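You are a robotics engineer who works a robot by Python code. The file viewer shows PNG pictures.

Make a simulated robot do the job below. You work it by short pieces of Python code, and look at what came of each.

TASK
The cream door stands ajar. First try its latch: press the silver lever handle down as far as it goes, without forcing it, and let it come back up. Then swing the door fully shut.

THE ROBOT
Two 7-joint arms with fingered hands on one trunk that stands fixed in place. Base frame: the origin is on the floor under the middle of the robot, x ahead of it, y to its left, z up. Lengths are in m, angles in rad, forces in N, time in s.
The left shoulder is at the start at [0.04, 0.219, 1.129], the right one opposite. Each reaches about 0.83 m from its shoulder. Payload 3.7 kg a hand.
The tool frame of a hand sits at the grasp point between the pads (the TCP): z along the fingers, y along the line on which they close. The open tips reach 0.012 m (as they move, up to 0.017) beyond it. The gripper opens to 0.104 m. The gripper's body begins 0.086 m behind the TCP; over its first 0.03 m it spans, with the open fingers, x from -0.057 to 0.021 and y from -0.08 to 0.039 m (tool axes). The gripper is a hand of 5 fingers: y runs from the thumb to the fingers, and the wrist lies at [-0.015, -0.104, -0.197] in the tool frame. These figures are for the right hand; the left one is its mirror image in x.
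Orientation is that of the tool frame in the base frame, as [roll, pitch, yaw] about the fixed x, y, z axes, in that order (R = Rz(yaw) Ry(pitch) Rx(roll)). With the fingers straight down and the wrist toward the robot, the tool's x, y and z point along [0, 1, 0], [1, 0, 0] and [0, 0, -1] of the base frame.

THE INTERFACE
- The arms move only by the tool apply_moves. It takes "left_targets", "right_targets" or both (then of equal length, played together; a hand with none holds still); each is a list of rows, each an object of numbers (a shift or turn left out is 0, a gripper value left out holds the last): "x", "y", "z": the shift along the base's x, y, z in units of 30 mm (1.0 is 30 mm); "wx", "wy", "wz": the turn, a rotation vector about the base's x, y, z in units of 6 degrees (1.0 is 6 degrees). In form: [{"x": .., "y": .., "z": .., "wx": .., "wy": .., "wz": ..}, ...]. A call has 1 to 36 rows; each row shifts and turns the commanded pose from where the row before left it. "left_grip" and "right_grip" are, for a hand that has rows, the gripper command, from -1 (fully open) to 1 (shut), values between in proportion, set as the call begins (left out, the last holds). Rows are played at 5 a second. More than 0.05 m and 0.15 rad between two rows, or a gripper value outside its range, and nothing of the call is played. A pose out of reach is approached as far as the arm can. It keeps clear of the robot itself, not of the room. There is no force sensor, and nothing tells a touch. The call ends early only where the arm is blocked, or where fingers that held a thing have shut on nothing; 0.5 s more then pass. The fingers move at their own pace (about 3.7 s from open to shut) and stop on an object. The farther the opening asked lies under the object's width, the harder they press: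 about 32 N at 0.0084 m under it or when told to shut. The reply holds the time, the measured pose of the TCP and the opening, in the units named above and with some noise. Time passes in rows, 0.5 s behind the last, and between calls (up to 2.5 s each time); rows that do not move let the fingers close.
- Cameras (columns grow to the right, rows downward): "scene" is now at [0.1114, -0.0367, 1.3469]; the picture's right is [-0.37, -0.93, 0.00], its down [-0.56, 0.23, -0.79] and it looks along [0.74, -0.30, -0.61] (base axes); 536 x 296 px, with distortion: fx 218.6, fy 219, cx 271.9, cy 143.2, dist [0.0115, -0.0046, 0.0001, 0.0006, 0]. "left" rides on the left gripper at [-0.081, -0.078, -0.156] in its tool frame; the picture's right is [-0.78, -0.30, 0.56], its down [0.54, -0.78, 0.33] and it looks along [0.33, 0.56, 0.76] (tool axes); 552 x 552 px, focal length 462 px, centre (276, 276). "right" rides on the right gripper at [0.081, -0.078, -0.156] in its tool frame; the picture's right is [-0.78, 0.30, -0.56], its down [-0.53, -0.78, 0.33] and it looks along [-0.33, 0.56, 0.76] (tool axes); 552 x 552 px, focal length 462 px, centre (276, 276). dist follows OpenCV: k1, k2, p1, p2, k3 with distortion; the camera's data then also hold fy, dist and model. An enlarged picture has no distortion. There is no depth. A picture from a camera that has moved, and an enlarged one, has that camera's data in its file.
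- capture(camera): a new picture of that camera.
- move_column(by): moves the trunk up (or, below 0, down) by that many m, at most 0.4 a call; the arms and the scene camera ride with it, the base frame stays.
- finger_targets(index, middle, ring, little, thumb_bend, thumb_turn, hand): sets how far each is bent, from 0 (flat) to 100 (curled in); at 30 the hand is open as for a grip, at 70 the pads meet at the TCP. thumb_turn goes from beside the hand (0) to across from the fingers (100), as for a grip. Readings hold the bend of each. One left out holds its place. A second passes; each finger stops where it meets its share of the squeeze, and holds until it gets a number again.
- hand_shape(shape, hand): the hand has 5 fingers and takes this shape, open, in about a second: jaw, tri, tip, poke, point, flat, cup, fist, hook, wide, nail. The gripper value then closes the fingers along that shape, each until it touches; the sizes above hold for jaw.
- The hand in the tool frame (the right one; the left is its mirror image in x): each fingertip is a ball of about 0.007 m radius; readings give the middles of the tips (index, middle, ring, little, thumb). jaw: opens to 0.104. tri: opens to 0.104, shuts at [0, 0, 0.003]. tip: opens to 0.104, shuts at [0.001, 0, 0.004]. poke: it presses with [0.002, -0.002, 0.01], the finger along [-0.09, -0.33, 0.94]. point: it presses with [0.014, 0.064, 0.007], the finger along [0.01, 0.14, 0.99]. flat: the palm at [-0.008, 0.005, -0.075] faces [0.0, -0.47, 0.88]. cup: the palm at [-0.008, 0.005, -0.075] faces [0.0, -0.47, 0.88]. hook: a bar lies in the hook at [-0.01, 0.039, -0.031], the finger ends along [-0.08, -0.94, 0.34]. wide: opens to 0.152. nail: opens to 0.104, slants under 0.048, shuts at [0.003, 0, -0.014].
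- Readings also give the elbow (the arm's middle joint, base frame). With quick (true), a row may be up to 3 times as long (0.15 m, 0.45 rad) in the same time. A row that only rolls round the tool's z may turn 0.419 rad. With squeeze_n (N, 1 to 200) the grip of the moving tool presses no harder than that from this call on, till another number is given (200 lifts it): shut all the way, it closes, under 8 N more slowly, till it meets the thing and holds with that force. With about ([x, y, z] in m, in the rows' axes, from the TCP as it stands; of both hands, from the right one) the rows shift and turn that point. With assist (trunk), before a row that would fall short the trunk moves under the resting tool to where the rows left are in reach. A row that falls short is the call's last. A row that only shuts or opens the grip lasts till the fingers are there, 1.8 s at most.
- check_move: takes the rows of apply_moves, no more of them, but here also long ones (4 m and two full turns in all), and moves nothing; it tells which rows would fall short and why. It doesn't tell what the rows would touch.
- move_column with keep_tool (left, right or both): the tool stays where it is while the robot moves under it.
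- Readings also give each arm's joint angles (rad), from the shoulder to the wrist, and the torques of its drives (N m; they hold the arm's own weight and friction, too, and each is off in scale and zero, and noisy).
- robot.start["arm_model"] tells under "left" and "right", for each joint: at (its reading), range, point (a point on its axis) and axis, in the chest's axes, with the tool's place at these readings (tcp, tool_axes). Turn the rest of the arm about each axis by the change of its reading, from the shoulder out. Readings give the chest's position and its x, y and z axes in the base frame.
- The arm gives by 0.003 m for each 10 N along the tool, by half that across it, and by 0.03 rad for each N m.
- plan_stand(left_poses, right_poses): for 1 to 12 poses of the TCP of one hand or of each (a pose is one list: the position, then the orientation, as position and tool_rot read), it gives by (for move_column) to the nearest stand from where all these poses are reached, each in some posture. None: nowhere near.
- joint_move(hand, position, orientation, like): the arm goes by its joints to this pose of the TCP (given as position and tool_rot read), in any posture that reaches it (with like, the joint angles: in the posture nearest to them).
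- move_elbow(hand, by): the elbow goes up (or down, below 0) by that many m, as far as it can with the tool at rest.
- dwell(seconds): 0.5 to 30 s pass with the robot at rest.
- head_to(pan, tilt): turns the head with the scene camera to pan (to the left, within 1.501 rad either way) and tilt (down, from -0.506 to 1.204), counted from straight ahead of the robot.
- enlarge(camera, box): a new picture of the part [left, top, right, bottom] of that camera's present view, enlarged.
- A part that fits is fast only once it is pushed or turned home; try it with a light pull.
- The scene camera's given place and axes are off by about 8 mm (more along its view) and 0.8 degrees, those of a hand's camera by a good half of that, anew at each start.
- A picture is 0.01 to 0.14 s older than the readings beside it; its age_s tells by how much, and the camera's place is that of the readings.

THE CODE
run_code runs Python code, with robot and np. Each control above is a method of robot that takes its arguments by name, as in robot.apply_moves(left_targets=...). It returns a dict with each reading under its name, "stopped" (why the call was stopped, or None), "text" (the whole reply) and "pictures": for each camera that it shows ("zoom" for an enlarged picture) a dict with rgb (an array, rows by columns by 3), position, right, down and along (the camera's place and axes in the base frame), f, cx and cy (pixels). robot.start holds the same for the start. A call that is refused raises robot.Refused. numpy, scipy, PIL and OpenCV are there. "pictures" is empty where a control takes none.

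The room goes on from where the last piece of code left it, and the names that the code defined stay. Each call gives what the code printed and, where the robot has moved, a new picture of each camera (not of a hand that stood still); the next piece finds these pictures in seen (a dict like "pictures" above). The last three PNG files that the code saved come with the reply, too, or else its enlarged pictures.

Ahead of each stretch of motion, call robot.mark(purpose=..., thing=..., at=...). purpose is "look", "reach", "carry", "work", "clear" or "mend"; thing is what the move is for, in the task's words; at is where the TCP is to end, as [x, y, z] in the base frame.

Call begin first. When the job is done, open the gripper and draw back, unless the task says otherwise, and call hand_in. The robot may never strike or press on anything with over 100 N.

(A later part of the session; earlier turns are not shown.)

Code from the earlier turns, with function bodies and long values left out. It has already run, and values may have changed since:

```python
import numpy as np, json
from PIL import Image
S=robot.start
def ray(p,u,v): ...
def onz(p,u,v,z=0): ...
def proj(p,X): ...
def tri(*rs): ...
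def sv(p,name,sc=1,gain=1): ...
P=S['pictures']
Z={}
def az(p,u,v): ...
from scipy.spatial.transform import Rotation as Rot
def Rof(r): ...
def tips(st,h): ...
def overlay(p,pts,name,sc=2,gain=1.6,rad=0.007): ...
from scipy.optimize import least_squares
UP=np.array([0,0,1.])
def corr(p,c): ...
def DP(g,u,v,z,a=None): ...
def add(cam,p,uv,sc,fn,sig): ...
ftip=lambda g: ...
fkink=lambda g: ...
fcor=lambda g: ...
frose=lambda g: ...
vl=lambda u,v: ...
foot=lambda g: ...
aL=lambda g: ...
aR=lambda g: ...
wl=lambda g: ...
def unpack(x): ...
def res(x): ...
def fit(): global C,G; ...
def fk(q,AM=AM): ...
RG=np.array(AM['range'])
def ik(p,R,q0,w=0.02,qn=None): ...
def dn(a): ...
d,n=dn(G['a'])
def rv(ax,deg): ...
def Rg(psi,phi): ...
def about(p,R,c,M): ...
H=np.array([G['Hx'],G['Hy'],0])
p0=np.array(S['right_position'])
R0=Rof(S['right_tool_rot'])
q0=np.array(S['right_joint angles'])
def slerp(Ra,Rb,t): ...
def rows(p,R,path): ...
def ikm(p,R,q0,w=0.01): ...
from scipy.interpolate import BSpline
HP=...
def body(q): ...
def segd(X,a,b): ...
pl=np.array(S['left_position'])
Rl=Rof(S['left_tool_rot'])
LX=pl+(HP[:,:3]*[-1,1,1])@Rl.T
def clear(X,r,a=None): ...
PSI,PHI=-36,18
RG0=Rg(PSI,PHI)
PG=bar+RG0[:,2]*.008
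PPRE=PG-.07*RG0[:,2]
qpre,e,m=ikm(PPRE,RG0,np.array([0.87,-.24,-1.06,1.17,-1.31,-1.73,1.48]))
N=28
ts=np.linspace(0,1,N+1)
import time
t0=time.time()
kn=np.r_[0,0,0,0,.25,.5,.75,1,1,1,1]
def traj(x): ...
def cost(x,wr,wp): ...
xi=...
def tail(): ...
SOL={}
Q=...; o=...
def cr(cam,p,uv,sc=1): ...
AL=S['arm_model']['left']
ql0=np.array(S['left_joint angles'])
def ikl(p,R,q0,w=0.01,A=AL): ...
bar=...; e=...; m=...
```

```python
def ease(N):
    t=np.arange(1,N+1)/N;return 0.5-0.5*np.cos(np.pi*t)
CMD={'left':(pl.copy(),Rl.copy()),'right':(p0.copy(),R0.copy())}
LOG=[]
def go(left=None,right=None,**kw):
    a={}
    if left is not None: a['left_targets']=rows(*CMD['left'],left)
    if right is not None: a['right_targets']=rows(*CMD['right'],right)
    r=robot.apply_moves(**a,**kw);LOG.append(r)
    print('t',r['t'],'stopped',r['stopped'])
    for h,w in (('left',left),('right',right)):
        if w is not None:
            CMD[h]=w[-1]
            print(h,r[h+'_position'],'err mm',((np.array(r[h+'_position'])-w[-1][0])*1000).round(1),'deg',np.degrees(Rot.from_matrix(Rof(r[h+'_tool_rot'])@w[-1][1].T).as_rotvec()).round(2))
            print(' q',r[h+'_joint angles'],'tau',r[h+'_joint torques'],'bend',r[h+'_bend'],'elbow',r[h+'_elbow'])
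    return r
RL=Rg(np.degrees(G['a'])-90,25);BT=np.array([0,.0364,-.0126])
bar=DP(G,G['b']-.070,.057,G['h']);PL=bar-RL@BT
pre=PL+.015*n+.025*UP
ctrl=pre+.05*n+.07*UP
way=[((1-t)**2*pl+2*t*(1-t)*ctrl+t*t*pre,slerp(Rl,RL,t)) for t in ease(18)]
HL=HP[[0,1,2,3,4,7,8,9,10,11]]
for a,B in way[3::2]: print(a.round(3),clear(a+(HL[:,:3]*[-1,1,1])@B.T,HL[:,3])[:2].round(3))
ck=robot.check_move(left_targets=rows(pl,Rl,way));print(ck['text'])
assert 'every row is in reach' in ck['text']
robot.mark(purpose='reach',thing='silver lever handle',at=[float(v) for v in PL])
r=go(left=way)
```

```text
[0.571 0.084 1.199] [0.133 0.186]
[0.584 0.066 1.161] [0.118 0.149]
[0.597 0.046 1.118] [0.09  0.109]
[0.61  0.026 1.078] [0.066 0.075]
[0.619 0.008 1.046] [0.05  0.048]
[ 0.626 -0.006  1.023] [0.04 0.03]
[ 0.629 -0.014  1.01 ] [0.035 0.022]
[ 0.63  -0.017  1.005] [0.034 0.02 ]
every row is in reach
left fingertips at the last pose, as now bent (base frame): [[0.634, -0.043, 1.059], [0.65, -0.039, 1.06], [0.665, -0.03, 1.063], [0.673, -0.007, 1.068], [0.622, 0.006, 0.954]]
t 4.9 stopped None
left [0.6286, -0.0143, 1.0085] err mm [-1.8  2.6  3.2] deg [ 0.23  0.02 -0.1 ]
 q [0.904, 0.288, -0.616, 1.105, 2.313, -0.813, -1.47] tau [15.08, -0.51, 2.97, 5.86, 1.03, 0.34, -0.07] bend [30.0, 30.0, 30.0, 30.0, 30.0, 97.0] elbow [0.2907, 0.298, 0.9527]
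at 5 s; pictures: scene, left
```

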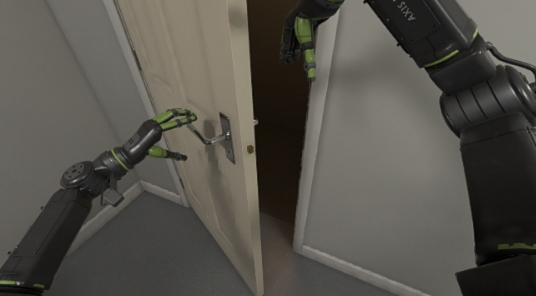

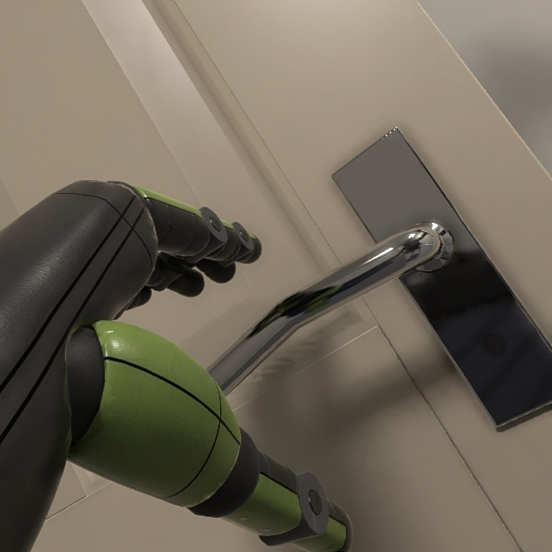

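```python
print(r['text'])
def levpts(th=0,far=False,a=None):
    a=G['a'] if a is None else a
    sg=(lambda v:-G['T']-v) if far else (lambda v:v)
    c,s=np.cos(np.radians(th)),np.sin(np.radians(th))
    return [DP(G,G['b']-rr*c,sg(v),G['h']-rr*s,a) for rr,v in [(0,.015),(0,G['s']),(G['k'],G['s']),(G['t'],G['s']-G['ti'])]]
e1=robot.enlarge(camera='scene',box=[160,100,270,172]);Z['s1']=e1['pictures']['zoom'];print(e1.keys())
c1=robot.capture(camera='left');L1=c1['pictures']['left'];print(c1.keys())
overlay(corr(Z['s1'],C['scene']),levpts()+list(tips(r,'left')),'a.png',2.5,1.6,.008)
overlay(corr(L1,C['left']),levpts()+list(tips(r,'left')),'b.png',2,1.5,.008)
print(L1['position'],seen['left']['position'],Z['s1']['position'],Z['s1']['along'])
```

```text
t: 4.9
left_position: [0.6286, -0.0143, 1.0085]
left_tool_rot: [2.011, -0.001, 0.351]
left_finger_gap: 0.1039
left_shape: jaw
left_bend: [30.0, 30.0, 30.0, 30.0, 30.0, 97.0]
left_fingertips: [[-0.0059, 0.0579, 0.003], [0.0107, 0.0588, 0.0038], [0.0276, 0.06, -0.0001], [0.0434, 0.0565, -0.019], [0.0006, -0.0582, 0.0019]]
left_joint angles: [0.904, 0.288, -0.616, 1.105, 2.313, -0.813, -1.47]
left_joint torques: [15.08, -0.51, 2.97, 5.86, 1.03, 0.34, -0.07]
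left_elbow: [0.2907, 0.298, 0.9527]
right_position: [0.5262, -0.2669, 1.1939]
right_tool_rot: [-3.14, -0.001, 1.57]
right_finger_gap: 0.1037
right_shape: jaw
right_bend: [30.0, 30.0, 30.0, 30.0, 30.0, 97.0]
right_fingertips: [[0.0052, 0.0579, 0.0026], [-0.0107, 0.0597, 0.0029], [-0.0282, 0.059, 0.0], [-0.0428, 0.0573, -0.0191], [-0.0004, -0.06, 0.0023]]
right_joint angles: [1.82, 0.803, -1.03, 1.546, -1.855, 1.803, -2.505]
right_joint torques: [14.74, -2.23, 5.43, -0.4, -0.42, -0.57, 0.11]
right_elbow: [0.2616, -0.4356, 1.1972]
left joints allow a turn about the tool's z of: [0.873, -1.222]
trunk travel left (down, up): [-0.366, 0.106]
chest position: [0.0025, -0.0015, 1.1292]
chest axes: [[1.0, 0.0, -0.0026], [0.0, 1.0, 0.0008], [0.0026, -0.0008, 1.0]]
head pan, tilt: [-0.384, 0.651]
dict_keys(['stopped', 'text', '4.08 times; it has an f, cx and cy of its own', 'pictures'])
dict_keys(['stopped', 'text', 'taken', 'pictures'])
[0.4948 0.1191 1.0048] [0.4948 0.1191 1.0048] [ 0.1117 -0.0366  1.3473] [ 0.7359 -0.2975 -0.6083]
at 5 s; pictures: a.png, b.png
```

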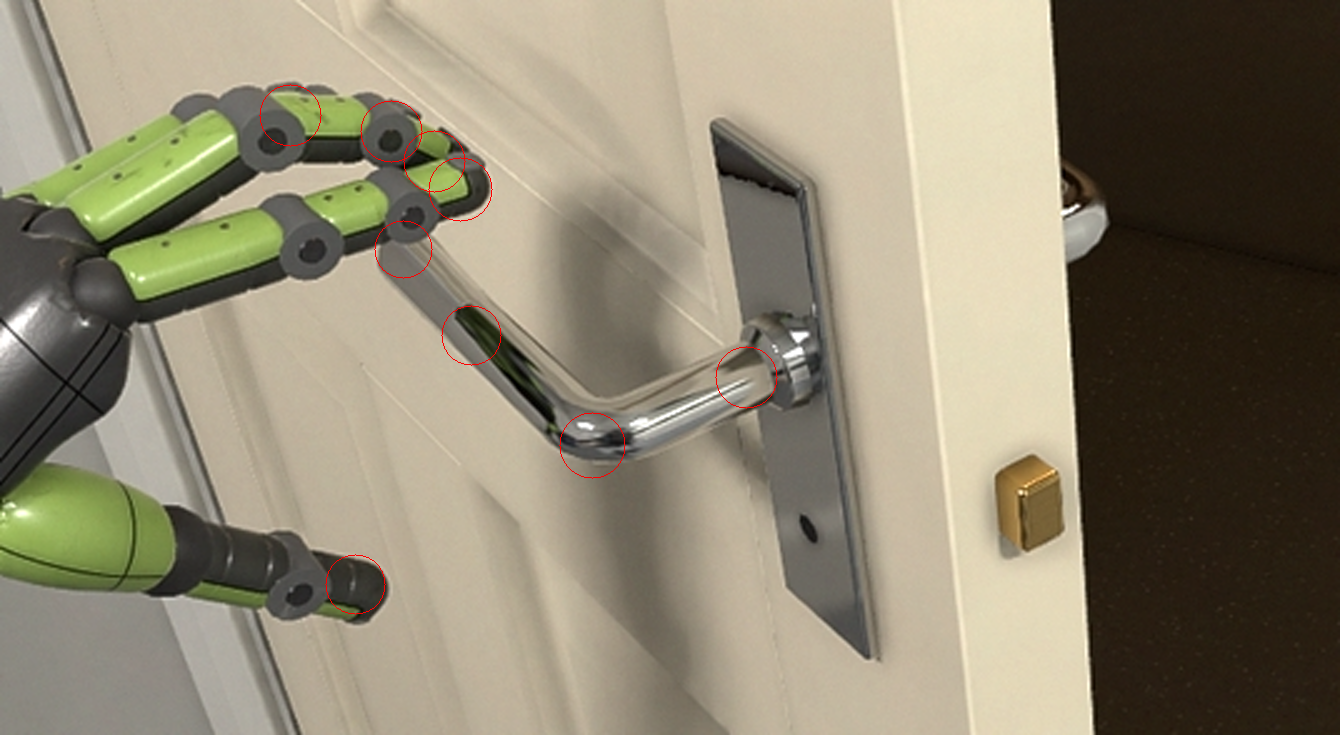

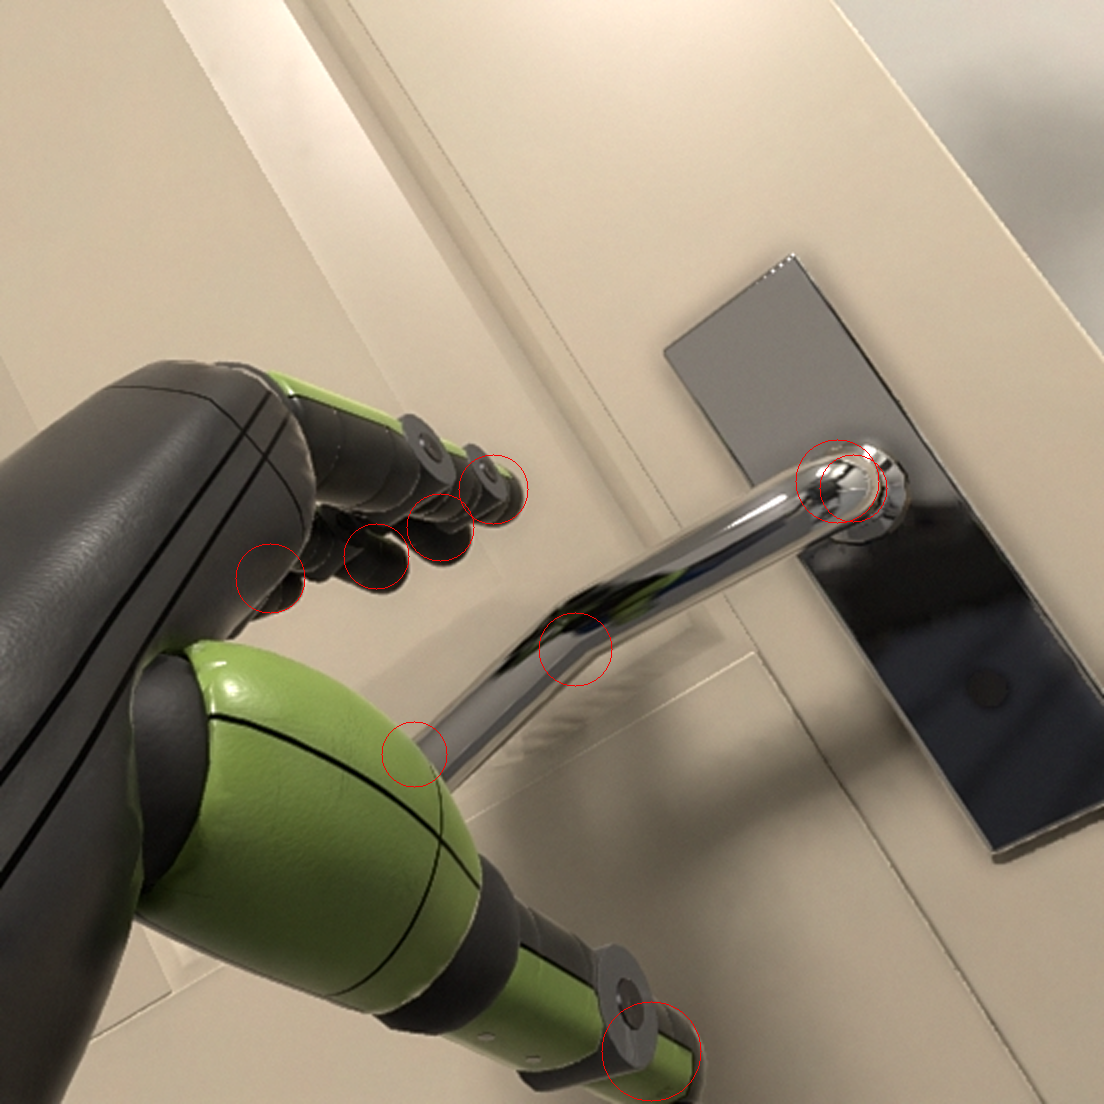

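```python
def meas(r,h): return np.array(r[h+'_position']),Rof(r[h+'_tool_rot'])
LB=[228,132,272,160]
REF={}
def shots(tag):
    REF[tag]=dict(latch=robot.enlarge(camera='scene',box=LB)['pictures']['zoom'],s=robot.enlarge(camera='scene',box=[160,105,270,177])['pictures']['zoom'],far=robot.enlarge(camera='right',box=[0,100,200,300])['pictures']['zoom'],l=robot.capture(camera='left')['pictures']['left'])
    return REF[tag]
shots(0)
CMD['left']=meas(r,'left');ps,Rs=CMD['left']
SP=frose(G)
bar=DP(G,G['b']-.083,.056,G['h']+.002);PL=bar-RL@BT
ctrl=PL+.02*UP
way=[((1-t)**2*ps+2*t*(1-t)*ctrl+t*t*PL,slerp(Rs,RL,t)) for t in (.15,.4,.65,.85,1)]
def lp(th): return about(PL,RL,SP,rv(n,th))
way+=[lp(a) for a in (3,6,9,12,15,18,20)]
ck=robot.check_move(left_targets=rows(ps,Rs,way+[lp(a) for a in (30,40,50,60)]));print(ck['text'])
assert 'every row is in reach' in ck['text']
robot.mark(purpose='work',thing='silver lever handle',at=[float(v) for v in lp(20)[0]])
r=go(left=way)
def show(tag,th):
    q=shots(tag)
    a=overlay(corr(q['s'],C['scene']),levpts(th),None,2,1.6,.008)
    b=np.hstack([overlay(REF[k]['latch'],[],None,1,1.6) for k in list(REF)[-2:]])
    Image.fromarray(np.vstack([a,b])).save('a.png')
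    Image.fromarray(np.hstack([overlay(corr(q['l'],C['left']),levpts(th),None,1.3,1.5,.008),overlay(corr(q['far'],C['right']),levpts(th,True),None,1.3,1.8,.008)])).save('b.png')
show(20,20)
```

```text
every row is in reach
left fingertips at the last pose, as now bent (base frame): [[0.629, -0.065, 0.959], [0.638, -0.063, 0.945], [0.647, -0.057, 0.931], [0.652, -0.035, 0.921], [0.529, -0.049, 0.901]]
t 7.8 stopped None
left [0.6329, -0.0339, 0.9566] err mm [ 1.1 -0.4  0.5] deg [0.03 0.07 0.23]
 q [0.853, 0.222, -0.642, 0.99, 2.381, -0.764, -1.307] tau [13.65, -0.79, 1.99, 4.97, 0.49, 0.14, -0.13] bend [31.0, 30.0, 30.0, 30.0, 30.0, 97.0] elbow [0.287, 0.2774, 0.9358]
at 8 s; pictures: scene, left, a.png, b.png
```

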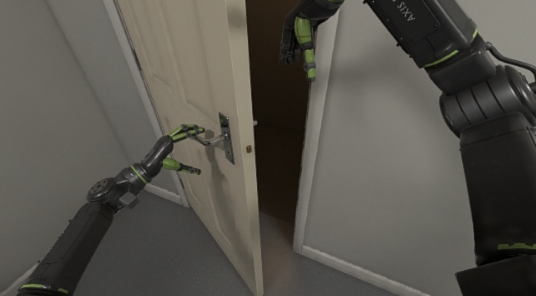

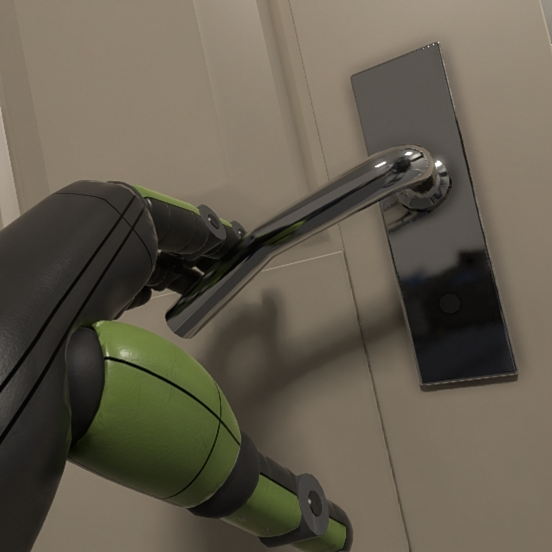

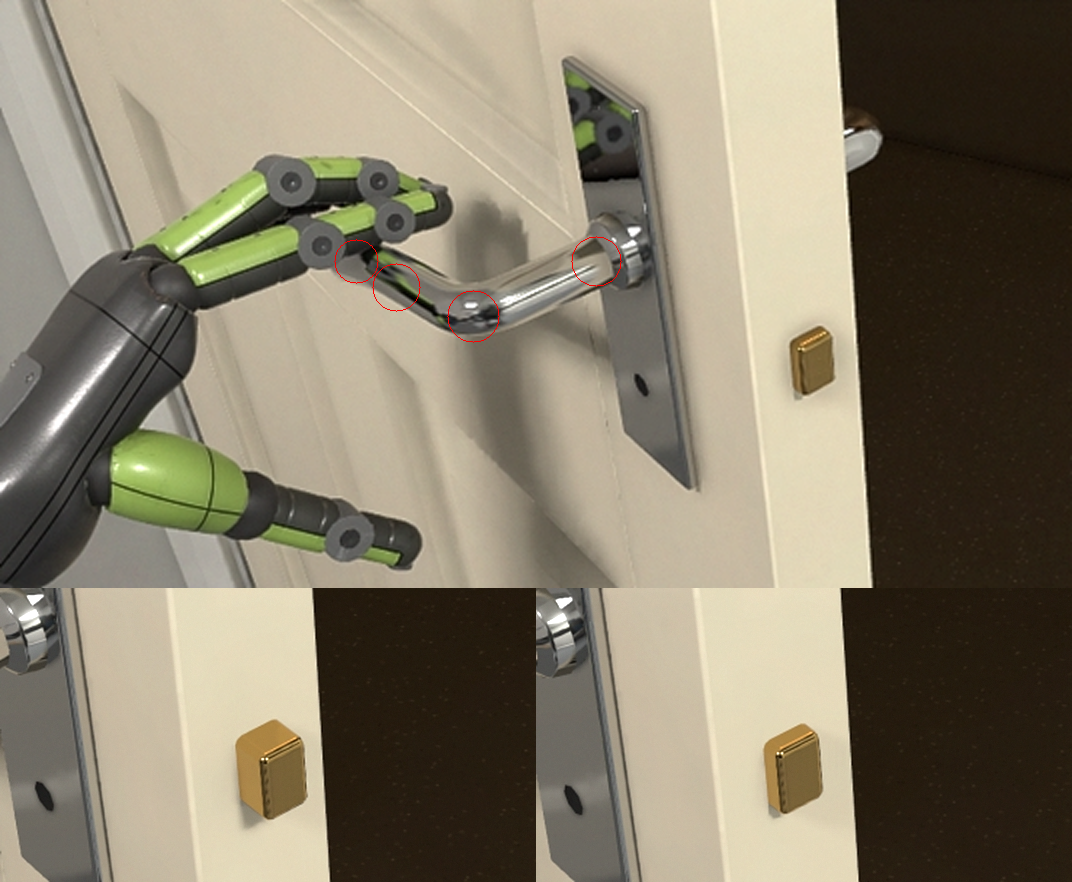

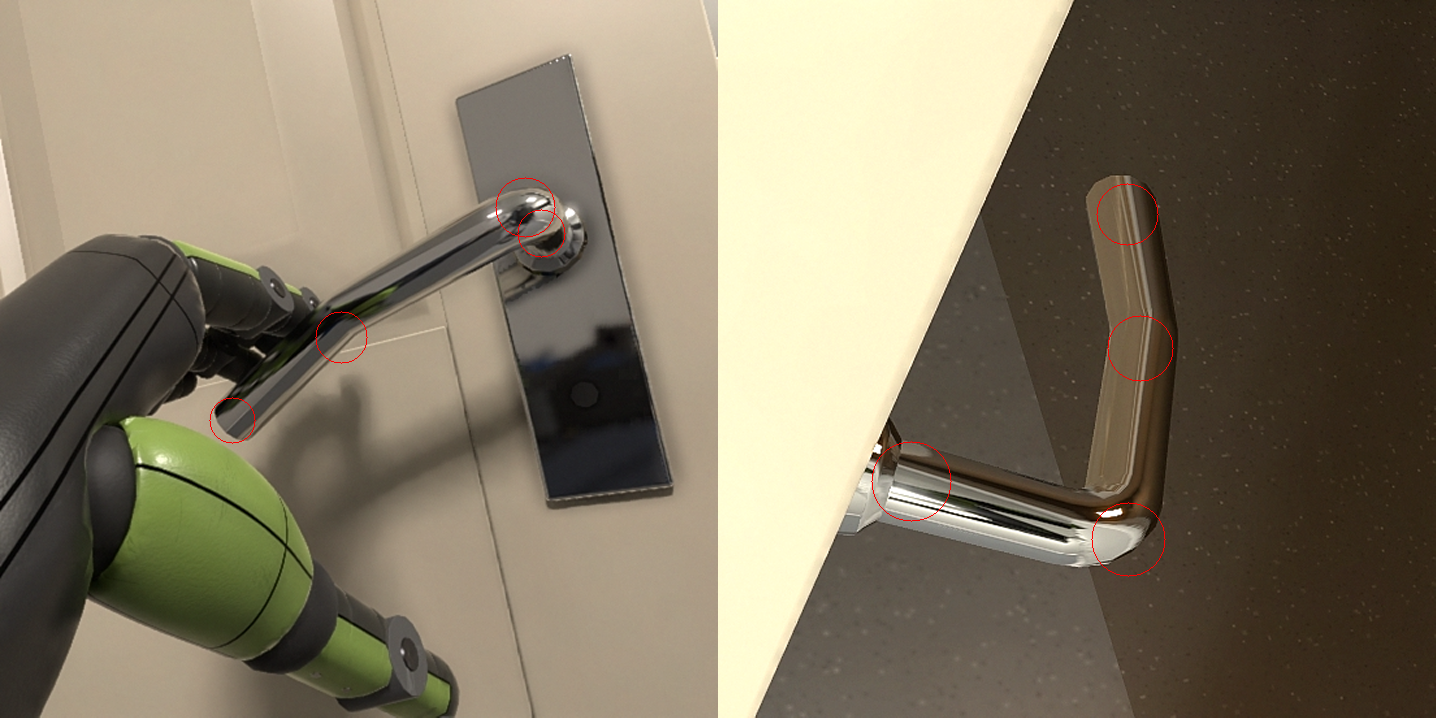

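```python
robot.mark(purpose='work',thing='silver lever handle',at=[float(v) for v in lp(34)[0]])
r=go(left=[lp(a) for a in (22.5,25.5,28,30.5,32.5,34)])
show(34,34)
def jac(q,A):
    p,R,pts,ax=fk(q,A);return np.array([np.cross(ax[i],p-pts[i]) for i in range(7)])
print(jac(np.array(r['left_joint angles']),AL).round(2))
```

```text
t 9.6 stopped None
left [0.6174, -0.0399, 0.9432] err mm [ 1.7 -0.5  1.1] deg [-0.36  0.27  0.29]
 q [0.792, 0.248, -0.679, 1.075, 2.398, -0.665, -1.084] tau [12.01, -0.41, 1.19, 5.93, 0.23, -0.27, -0.15] bend [35.0, 30.0, 30.0, 30.0, 30.0, 97.0] elbow [0.273, 0.2832, 0.9197]
[[ 0.18  0.    0.58]
 [ 0.18  0.54 -0.18]
 [ 0.22  0.27  0.32]
 [-0.21 -0.19  0.36]
 [-0.01  0.01  0.16]
 [ 0.21  0.07 -0.02]
 [-0.02 -0.    0.03]]
at 10 s; pictures: scene, left, a.png, b.png
```

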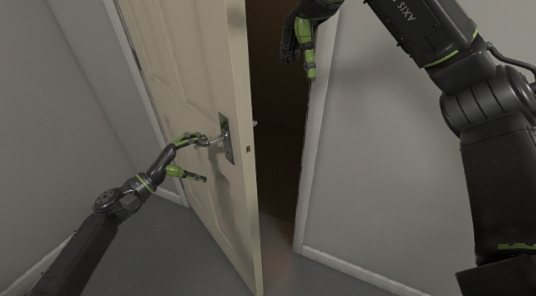

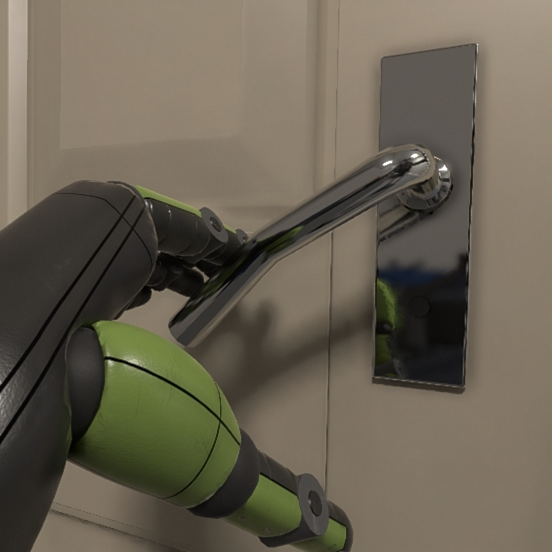

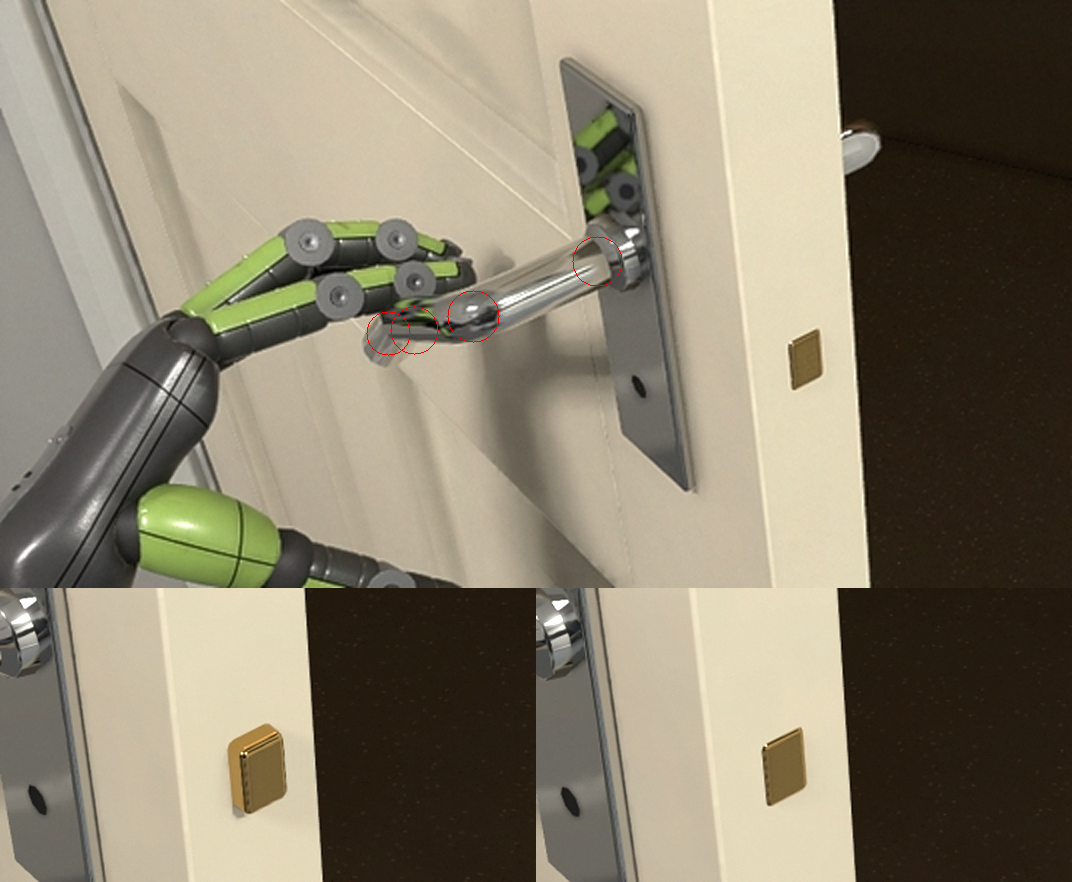

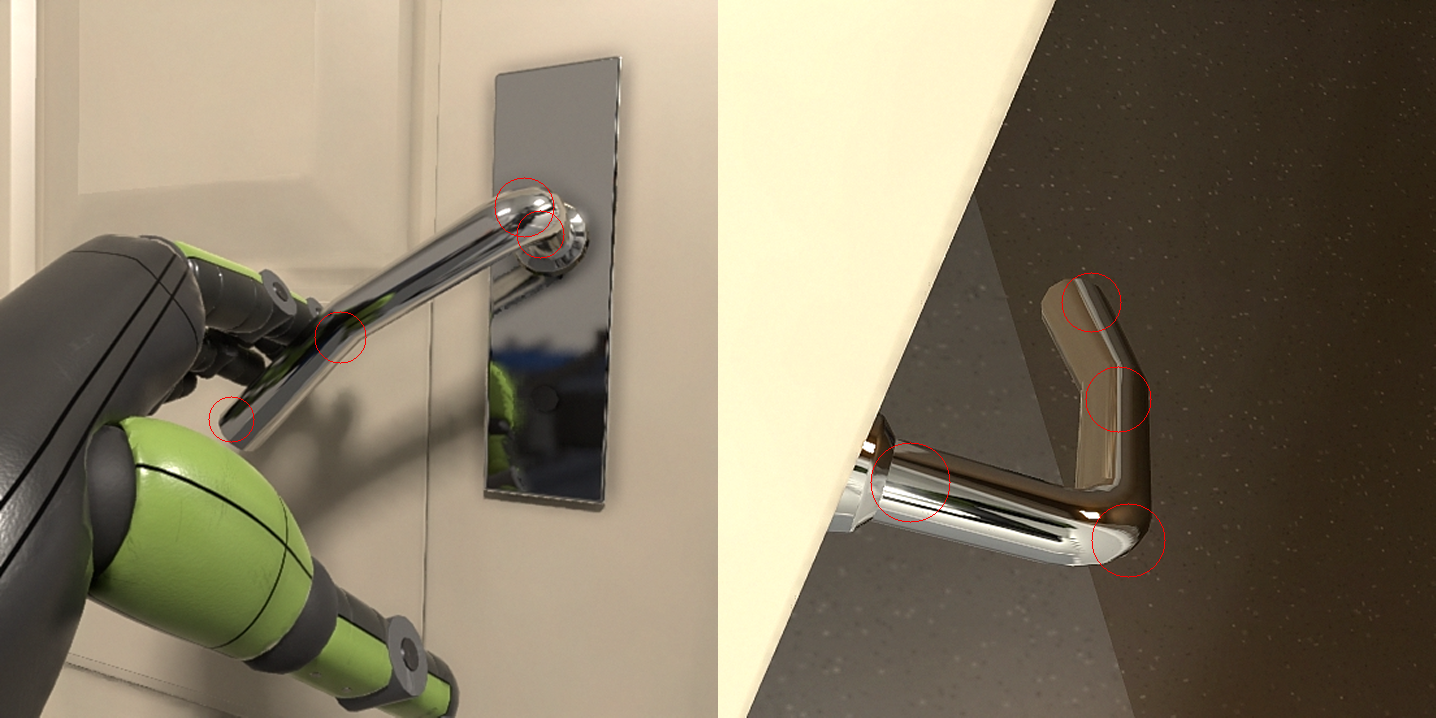

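```python
robot.mark(purpose='work',thing='silver lever handle',at=[float(v) for v in lp(38)[0]])
r=go(left=[lp(a) for a in (35.5,37,38)])
show(38,38)
for x in LOG: print(x['left_fingertips'][:3])
Image.fromarray(np.hstack([overlay(REF[k]['far'],[],None,2,2)[200:950,400:780] for k in REF])).save('c.png')
```

```text
t 10.8 stopped None
left [0.613, -0.0415, 0.9408] err mm [ 2.4 -0.2  1.9] deg [-0.29  0.    0.  ]
 q [0.778, 0.258, -0.696, 1.103, 2.4, -0.634, -1.014] tau [12.41, -1.29, 1.23, 5.24, 0.31, -0.36, -0.16] bend [35.0, 30.0, 30.0, 30.0, 30.0, 97.0] elbow [0.2717, 0.2863, 0.9201]
[[-0.0059, 0.0579, 0.003], [0.0107, 0.0588, 0.0038], [0.0276, 0.06, -0.0001]]
[[-0.0057, 0.059, 0.0011], [0.0107, 0.0588, 0.0038], [0.0276, 0.06, -0.0001]]
[[-0.006, 0.0506, 0.0045], [0.0107, 0.0588, 0.0038], [0.0276, 0.06, -0.0001]]
[[-0.0051, 0.0517, 0.005], [0.0107, 0.0588, 0.0038], [0.0276, 0.06, -0.0001]]
at 11 s; pictures: scene, left, a.png, b.png, c.png
```

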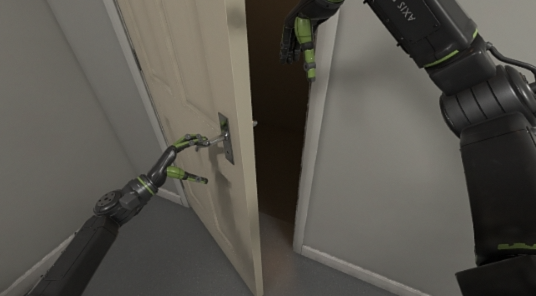

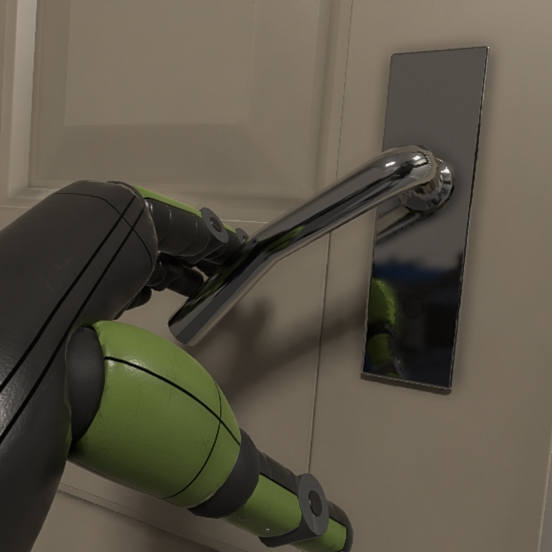

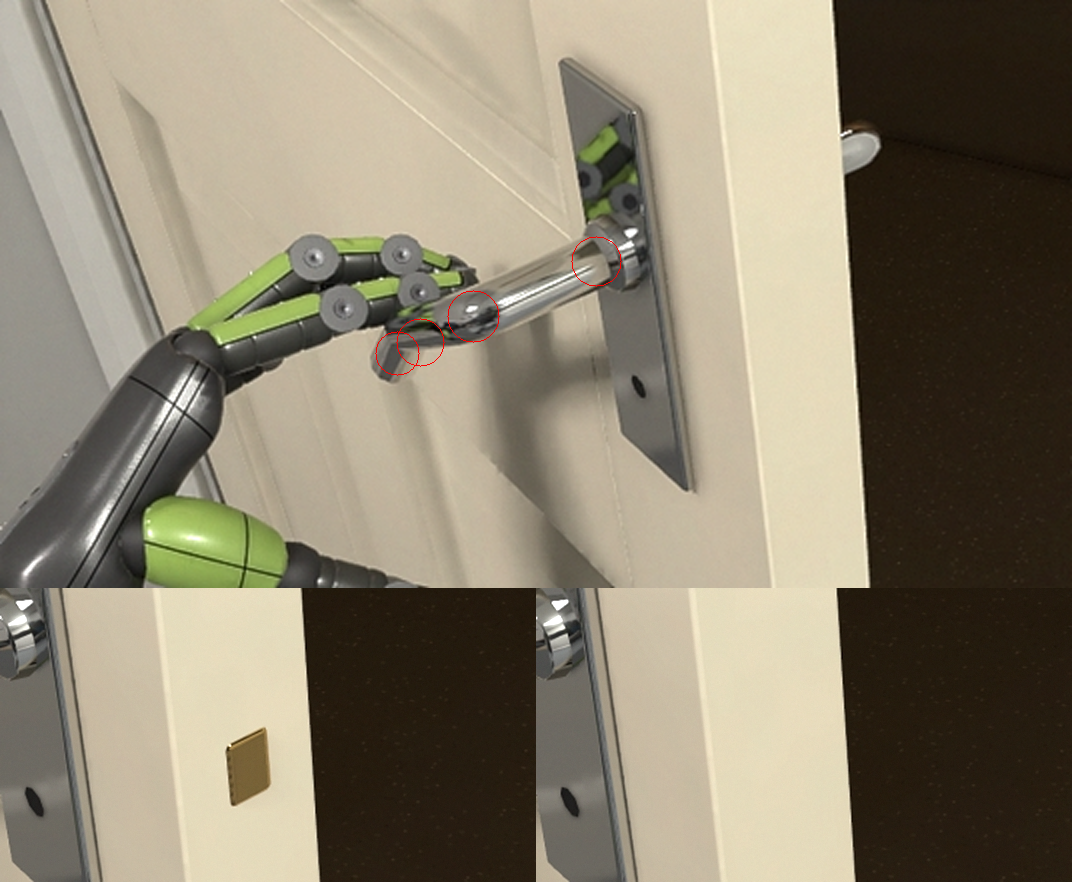

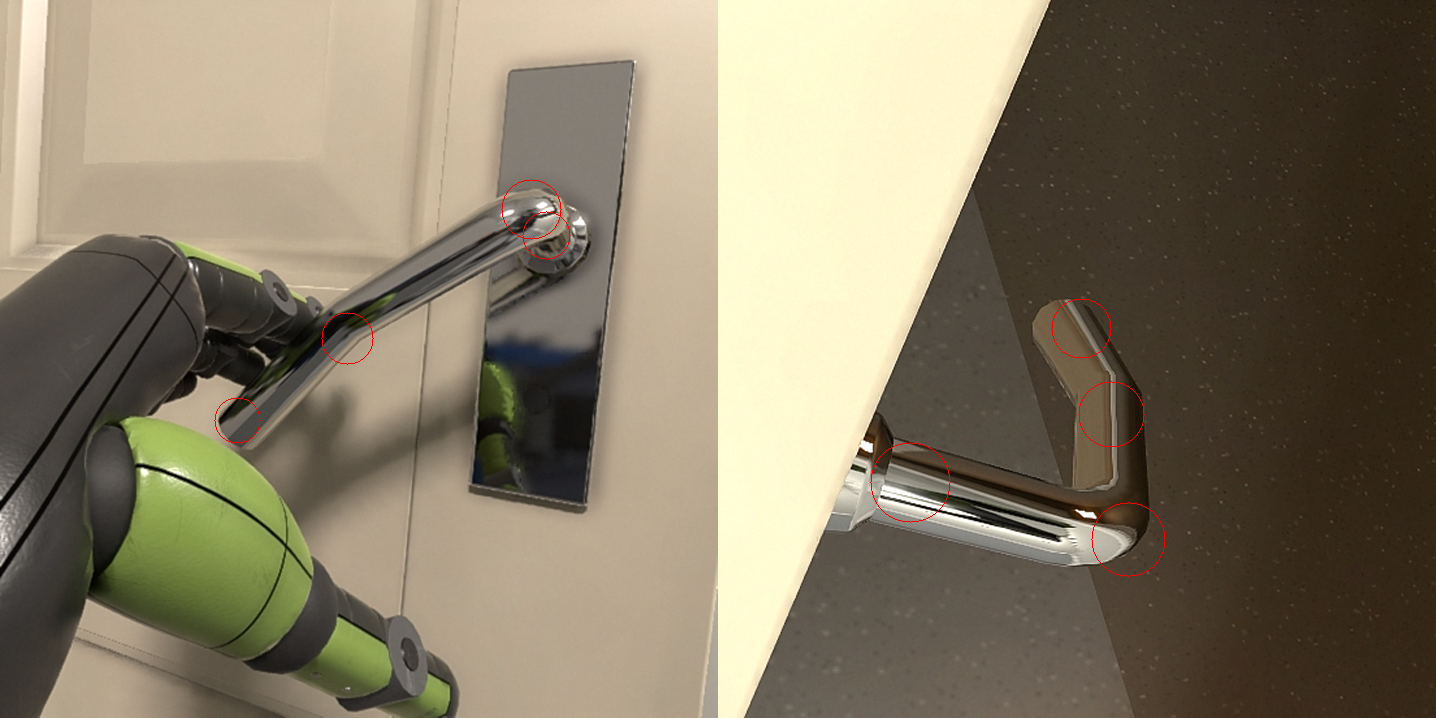

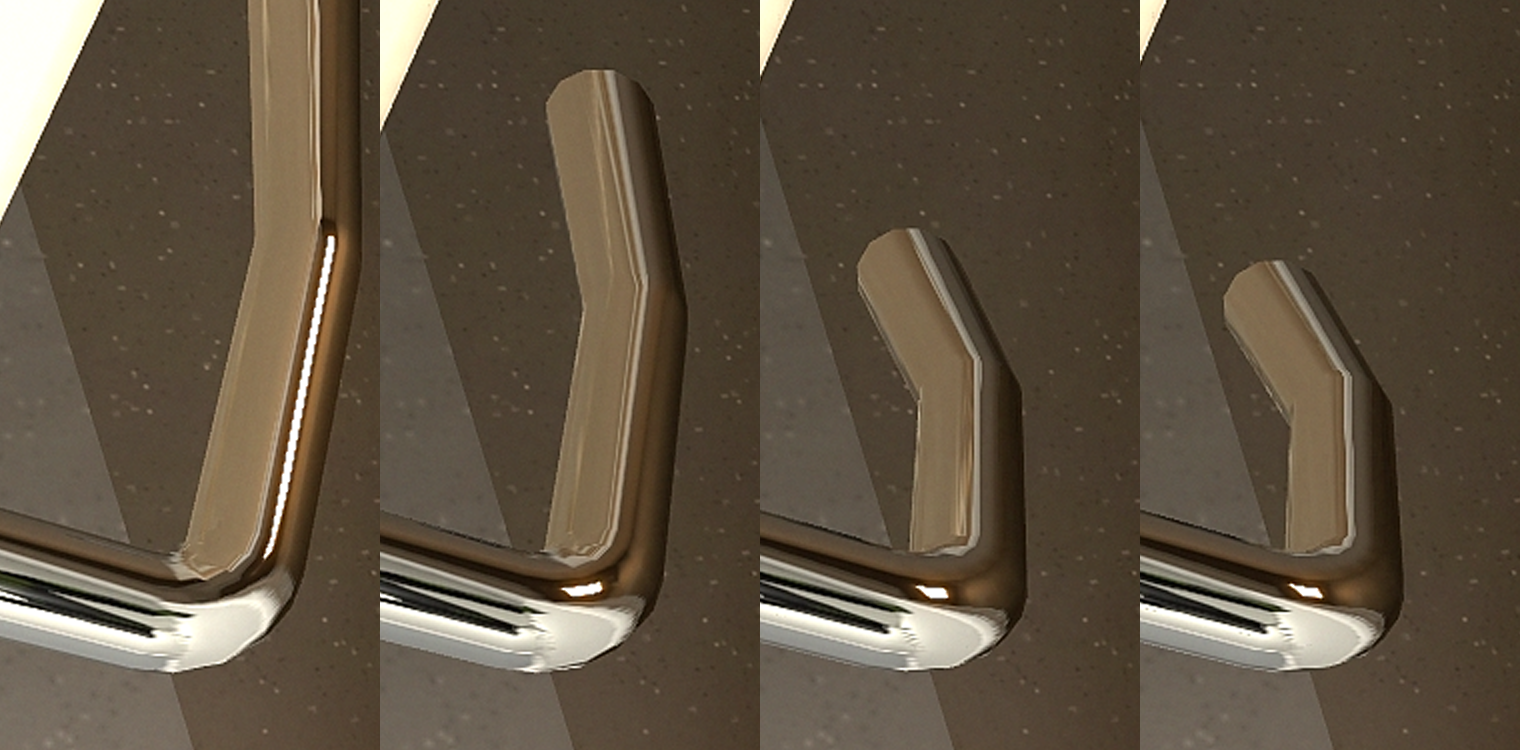

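```python
robot.mark(purpose='work',thing='silver lever handle',at=[float(v) for v in lp(42)[0]])
r=go(left=[lp(a) for a in (39.5,41,42)])
show(42,42)
print(r['left_fingertips'][:3])
Image.fromarray(np.hstack([overlay(REF[k]['far'],[],None,2,2)[400:950,400:780] for k in list(REF)[-3:]])).save('c.png')
```

```text
t 11.9 stopped None
left [0.6089, -0.043, 0.939] err mm [3.6 0.2 2.9] deg [-0.24 -0.21  0.34]
 q [0.763, 0.271, -0.712, 1.136, 2.403, -0.595, -0.949] tau [12.08, -0.85, 1.11, 5.38, 0.14, -0.37, -0.15] bend [35.0, 30.0, 30.0, 30.0, 30.0, 97.0] elbow [0.2673, 0.2921, 0.9154]
[[-0.0061, 0.053, 0.0038], [0.0107, 0.0588, 0.0038], [0.0276, 0.06, -0.0001]]
at 12 s; pictures: scene, left, a.png, b.png, c.png
```

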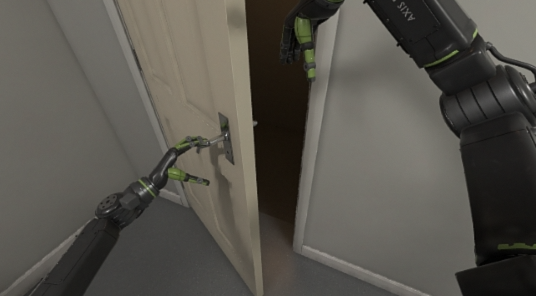

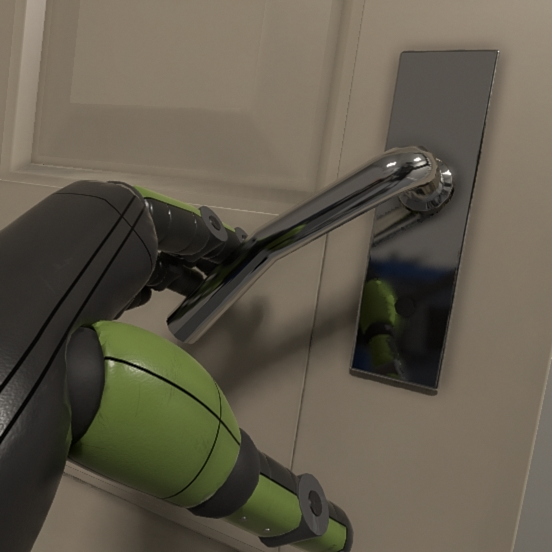

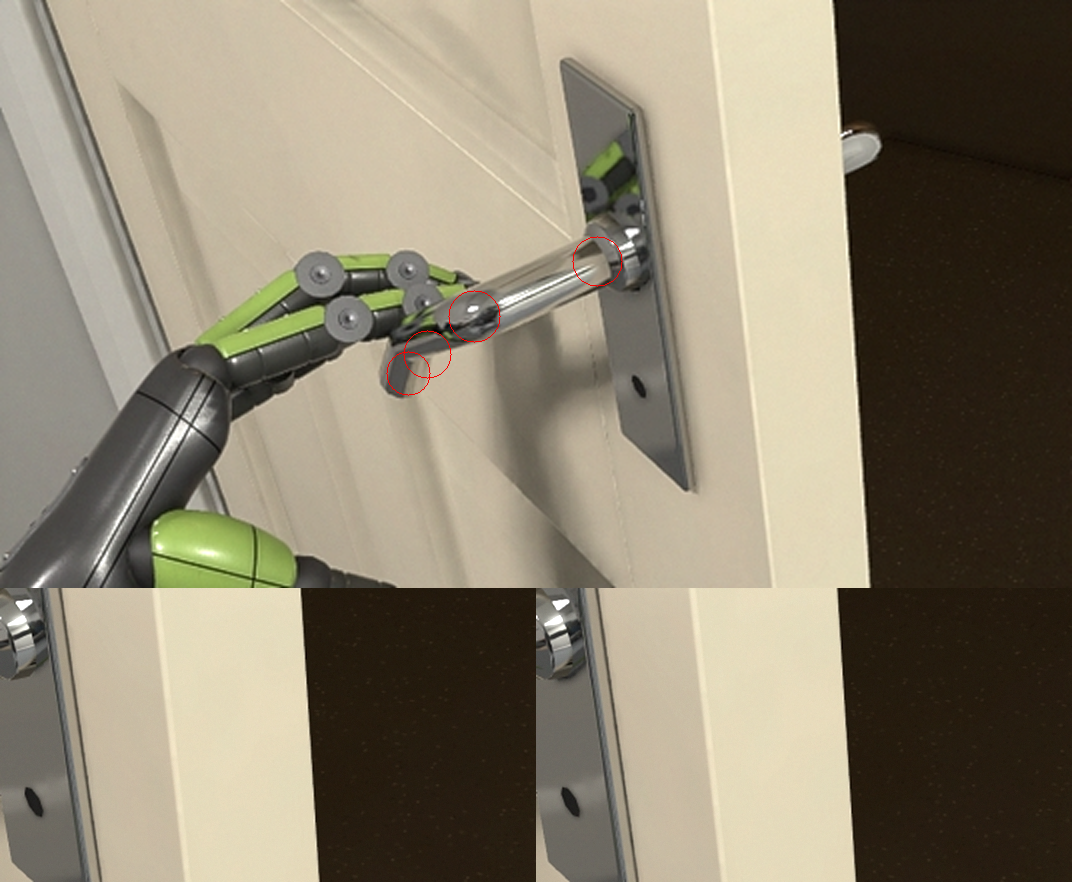

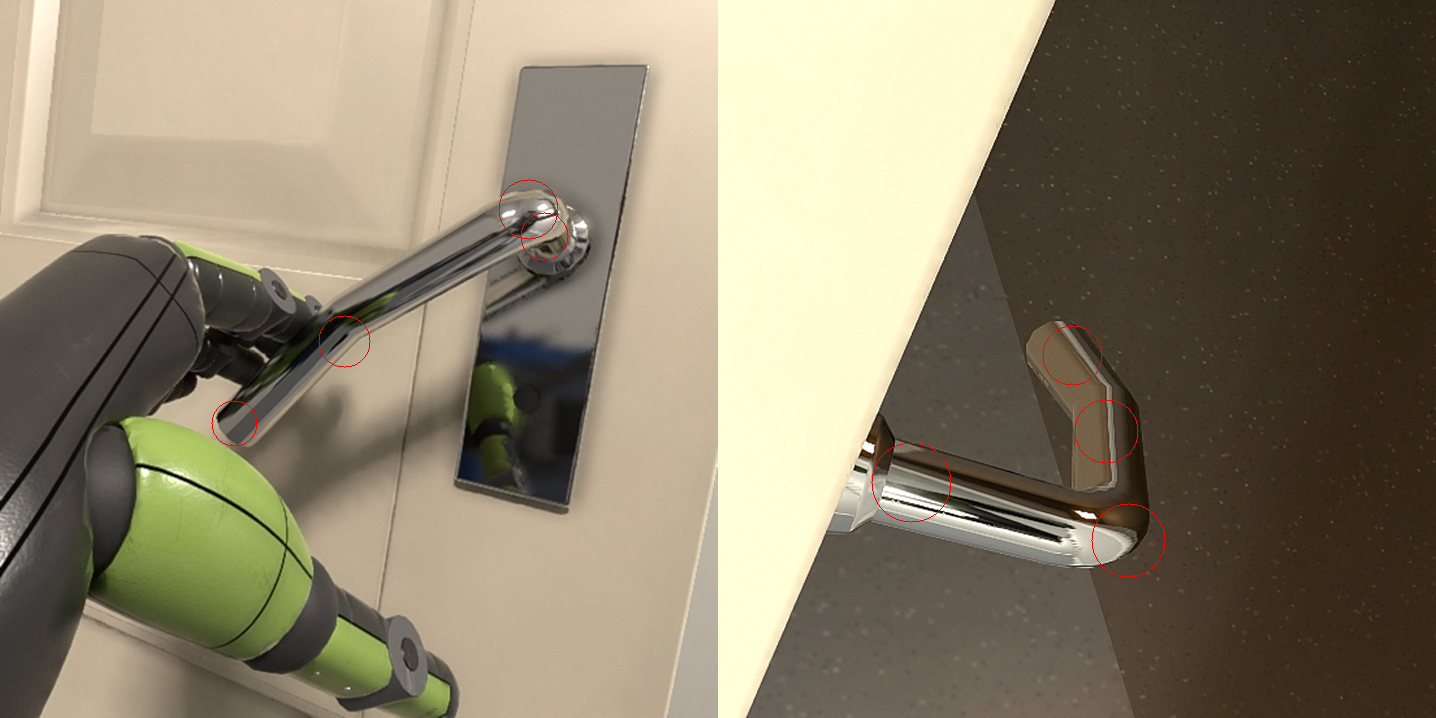

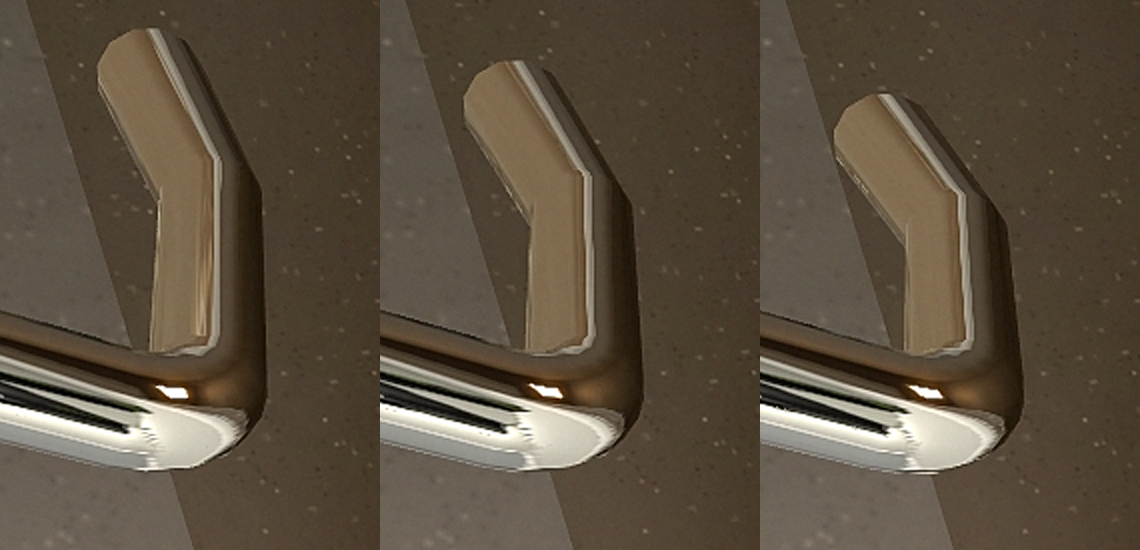

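```python
robot.mark(purpose='work',thing='silver lever handle',at=[float(v) for v in lp(45)[0]])
r=go(left=[lp(a) for a in (44,45.7,47)])
show(47,45)
print(r['left_fingertips'][:3])
Image.fromarray(np.hstack([overlay(REF[k]['far'],[],None,2,2)[400:950,400:780] for k in list(REF)[-3:]])).save('c.png')
```

```text
t 13.0 stopped None
left [0.6026, -0.0456, 0.9369] err mm [4.2 0.2 3.7] deg [-0.5   0.1   0.71]
 q [0.75, 0.29, -0.738, 1.178, 2.41, -0.545, -0.852] tau [7.99, -0.74, -2.34, 4.98, -0.76, -1.17, -0.28] bend [33.0, 30.0, 30.0, 30.0, 30.0, 97.0] elbow [0.2586, 0.2997, 0.9165]
[[-0.006, 0.055, 0.0036], [0.0107, 0.0588, 0.0038], [0.0276, 0.06, -0.0001]]
at 13 s; pictures: scene, left, a.png, b.png, c.png
```

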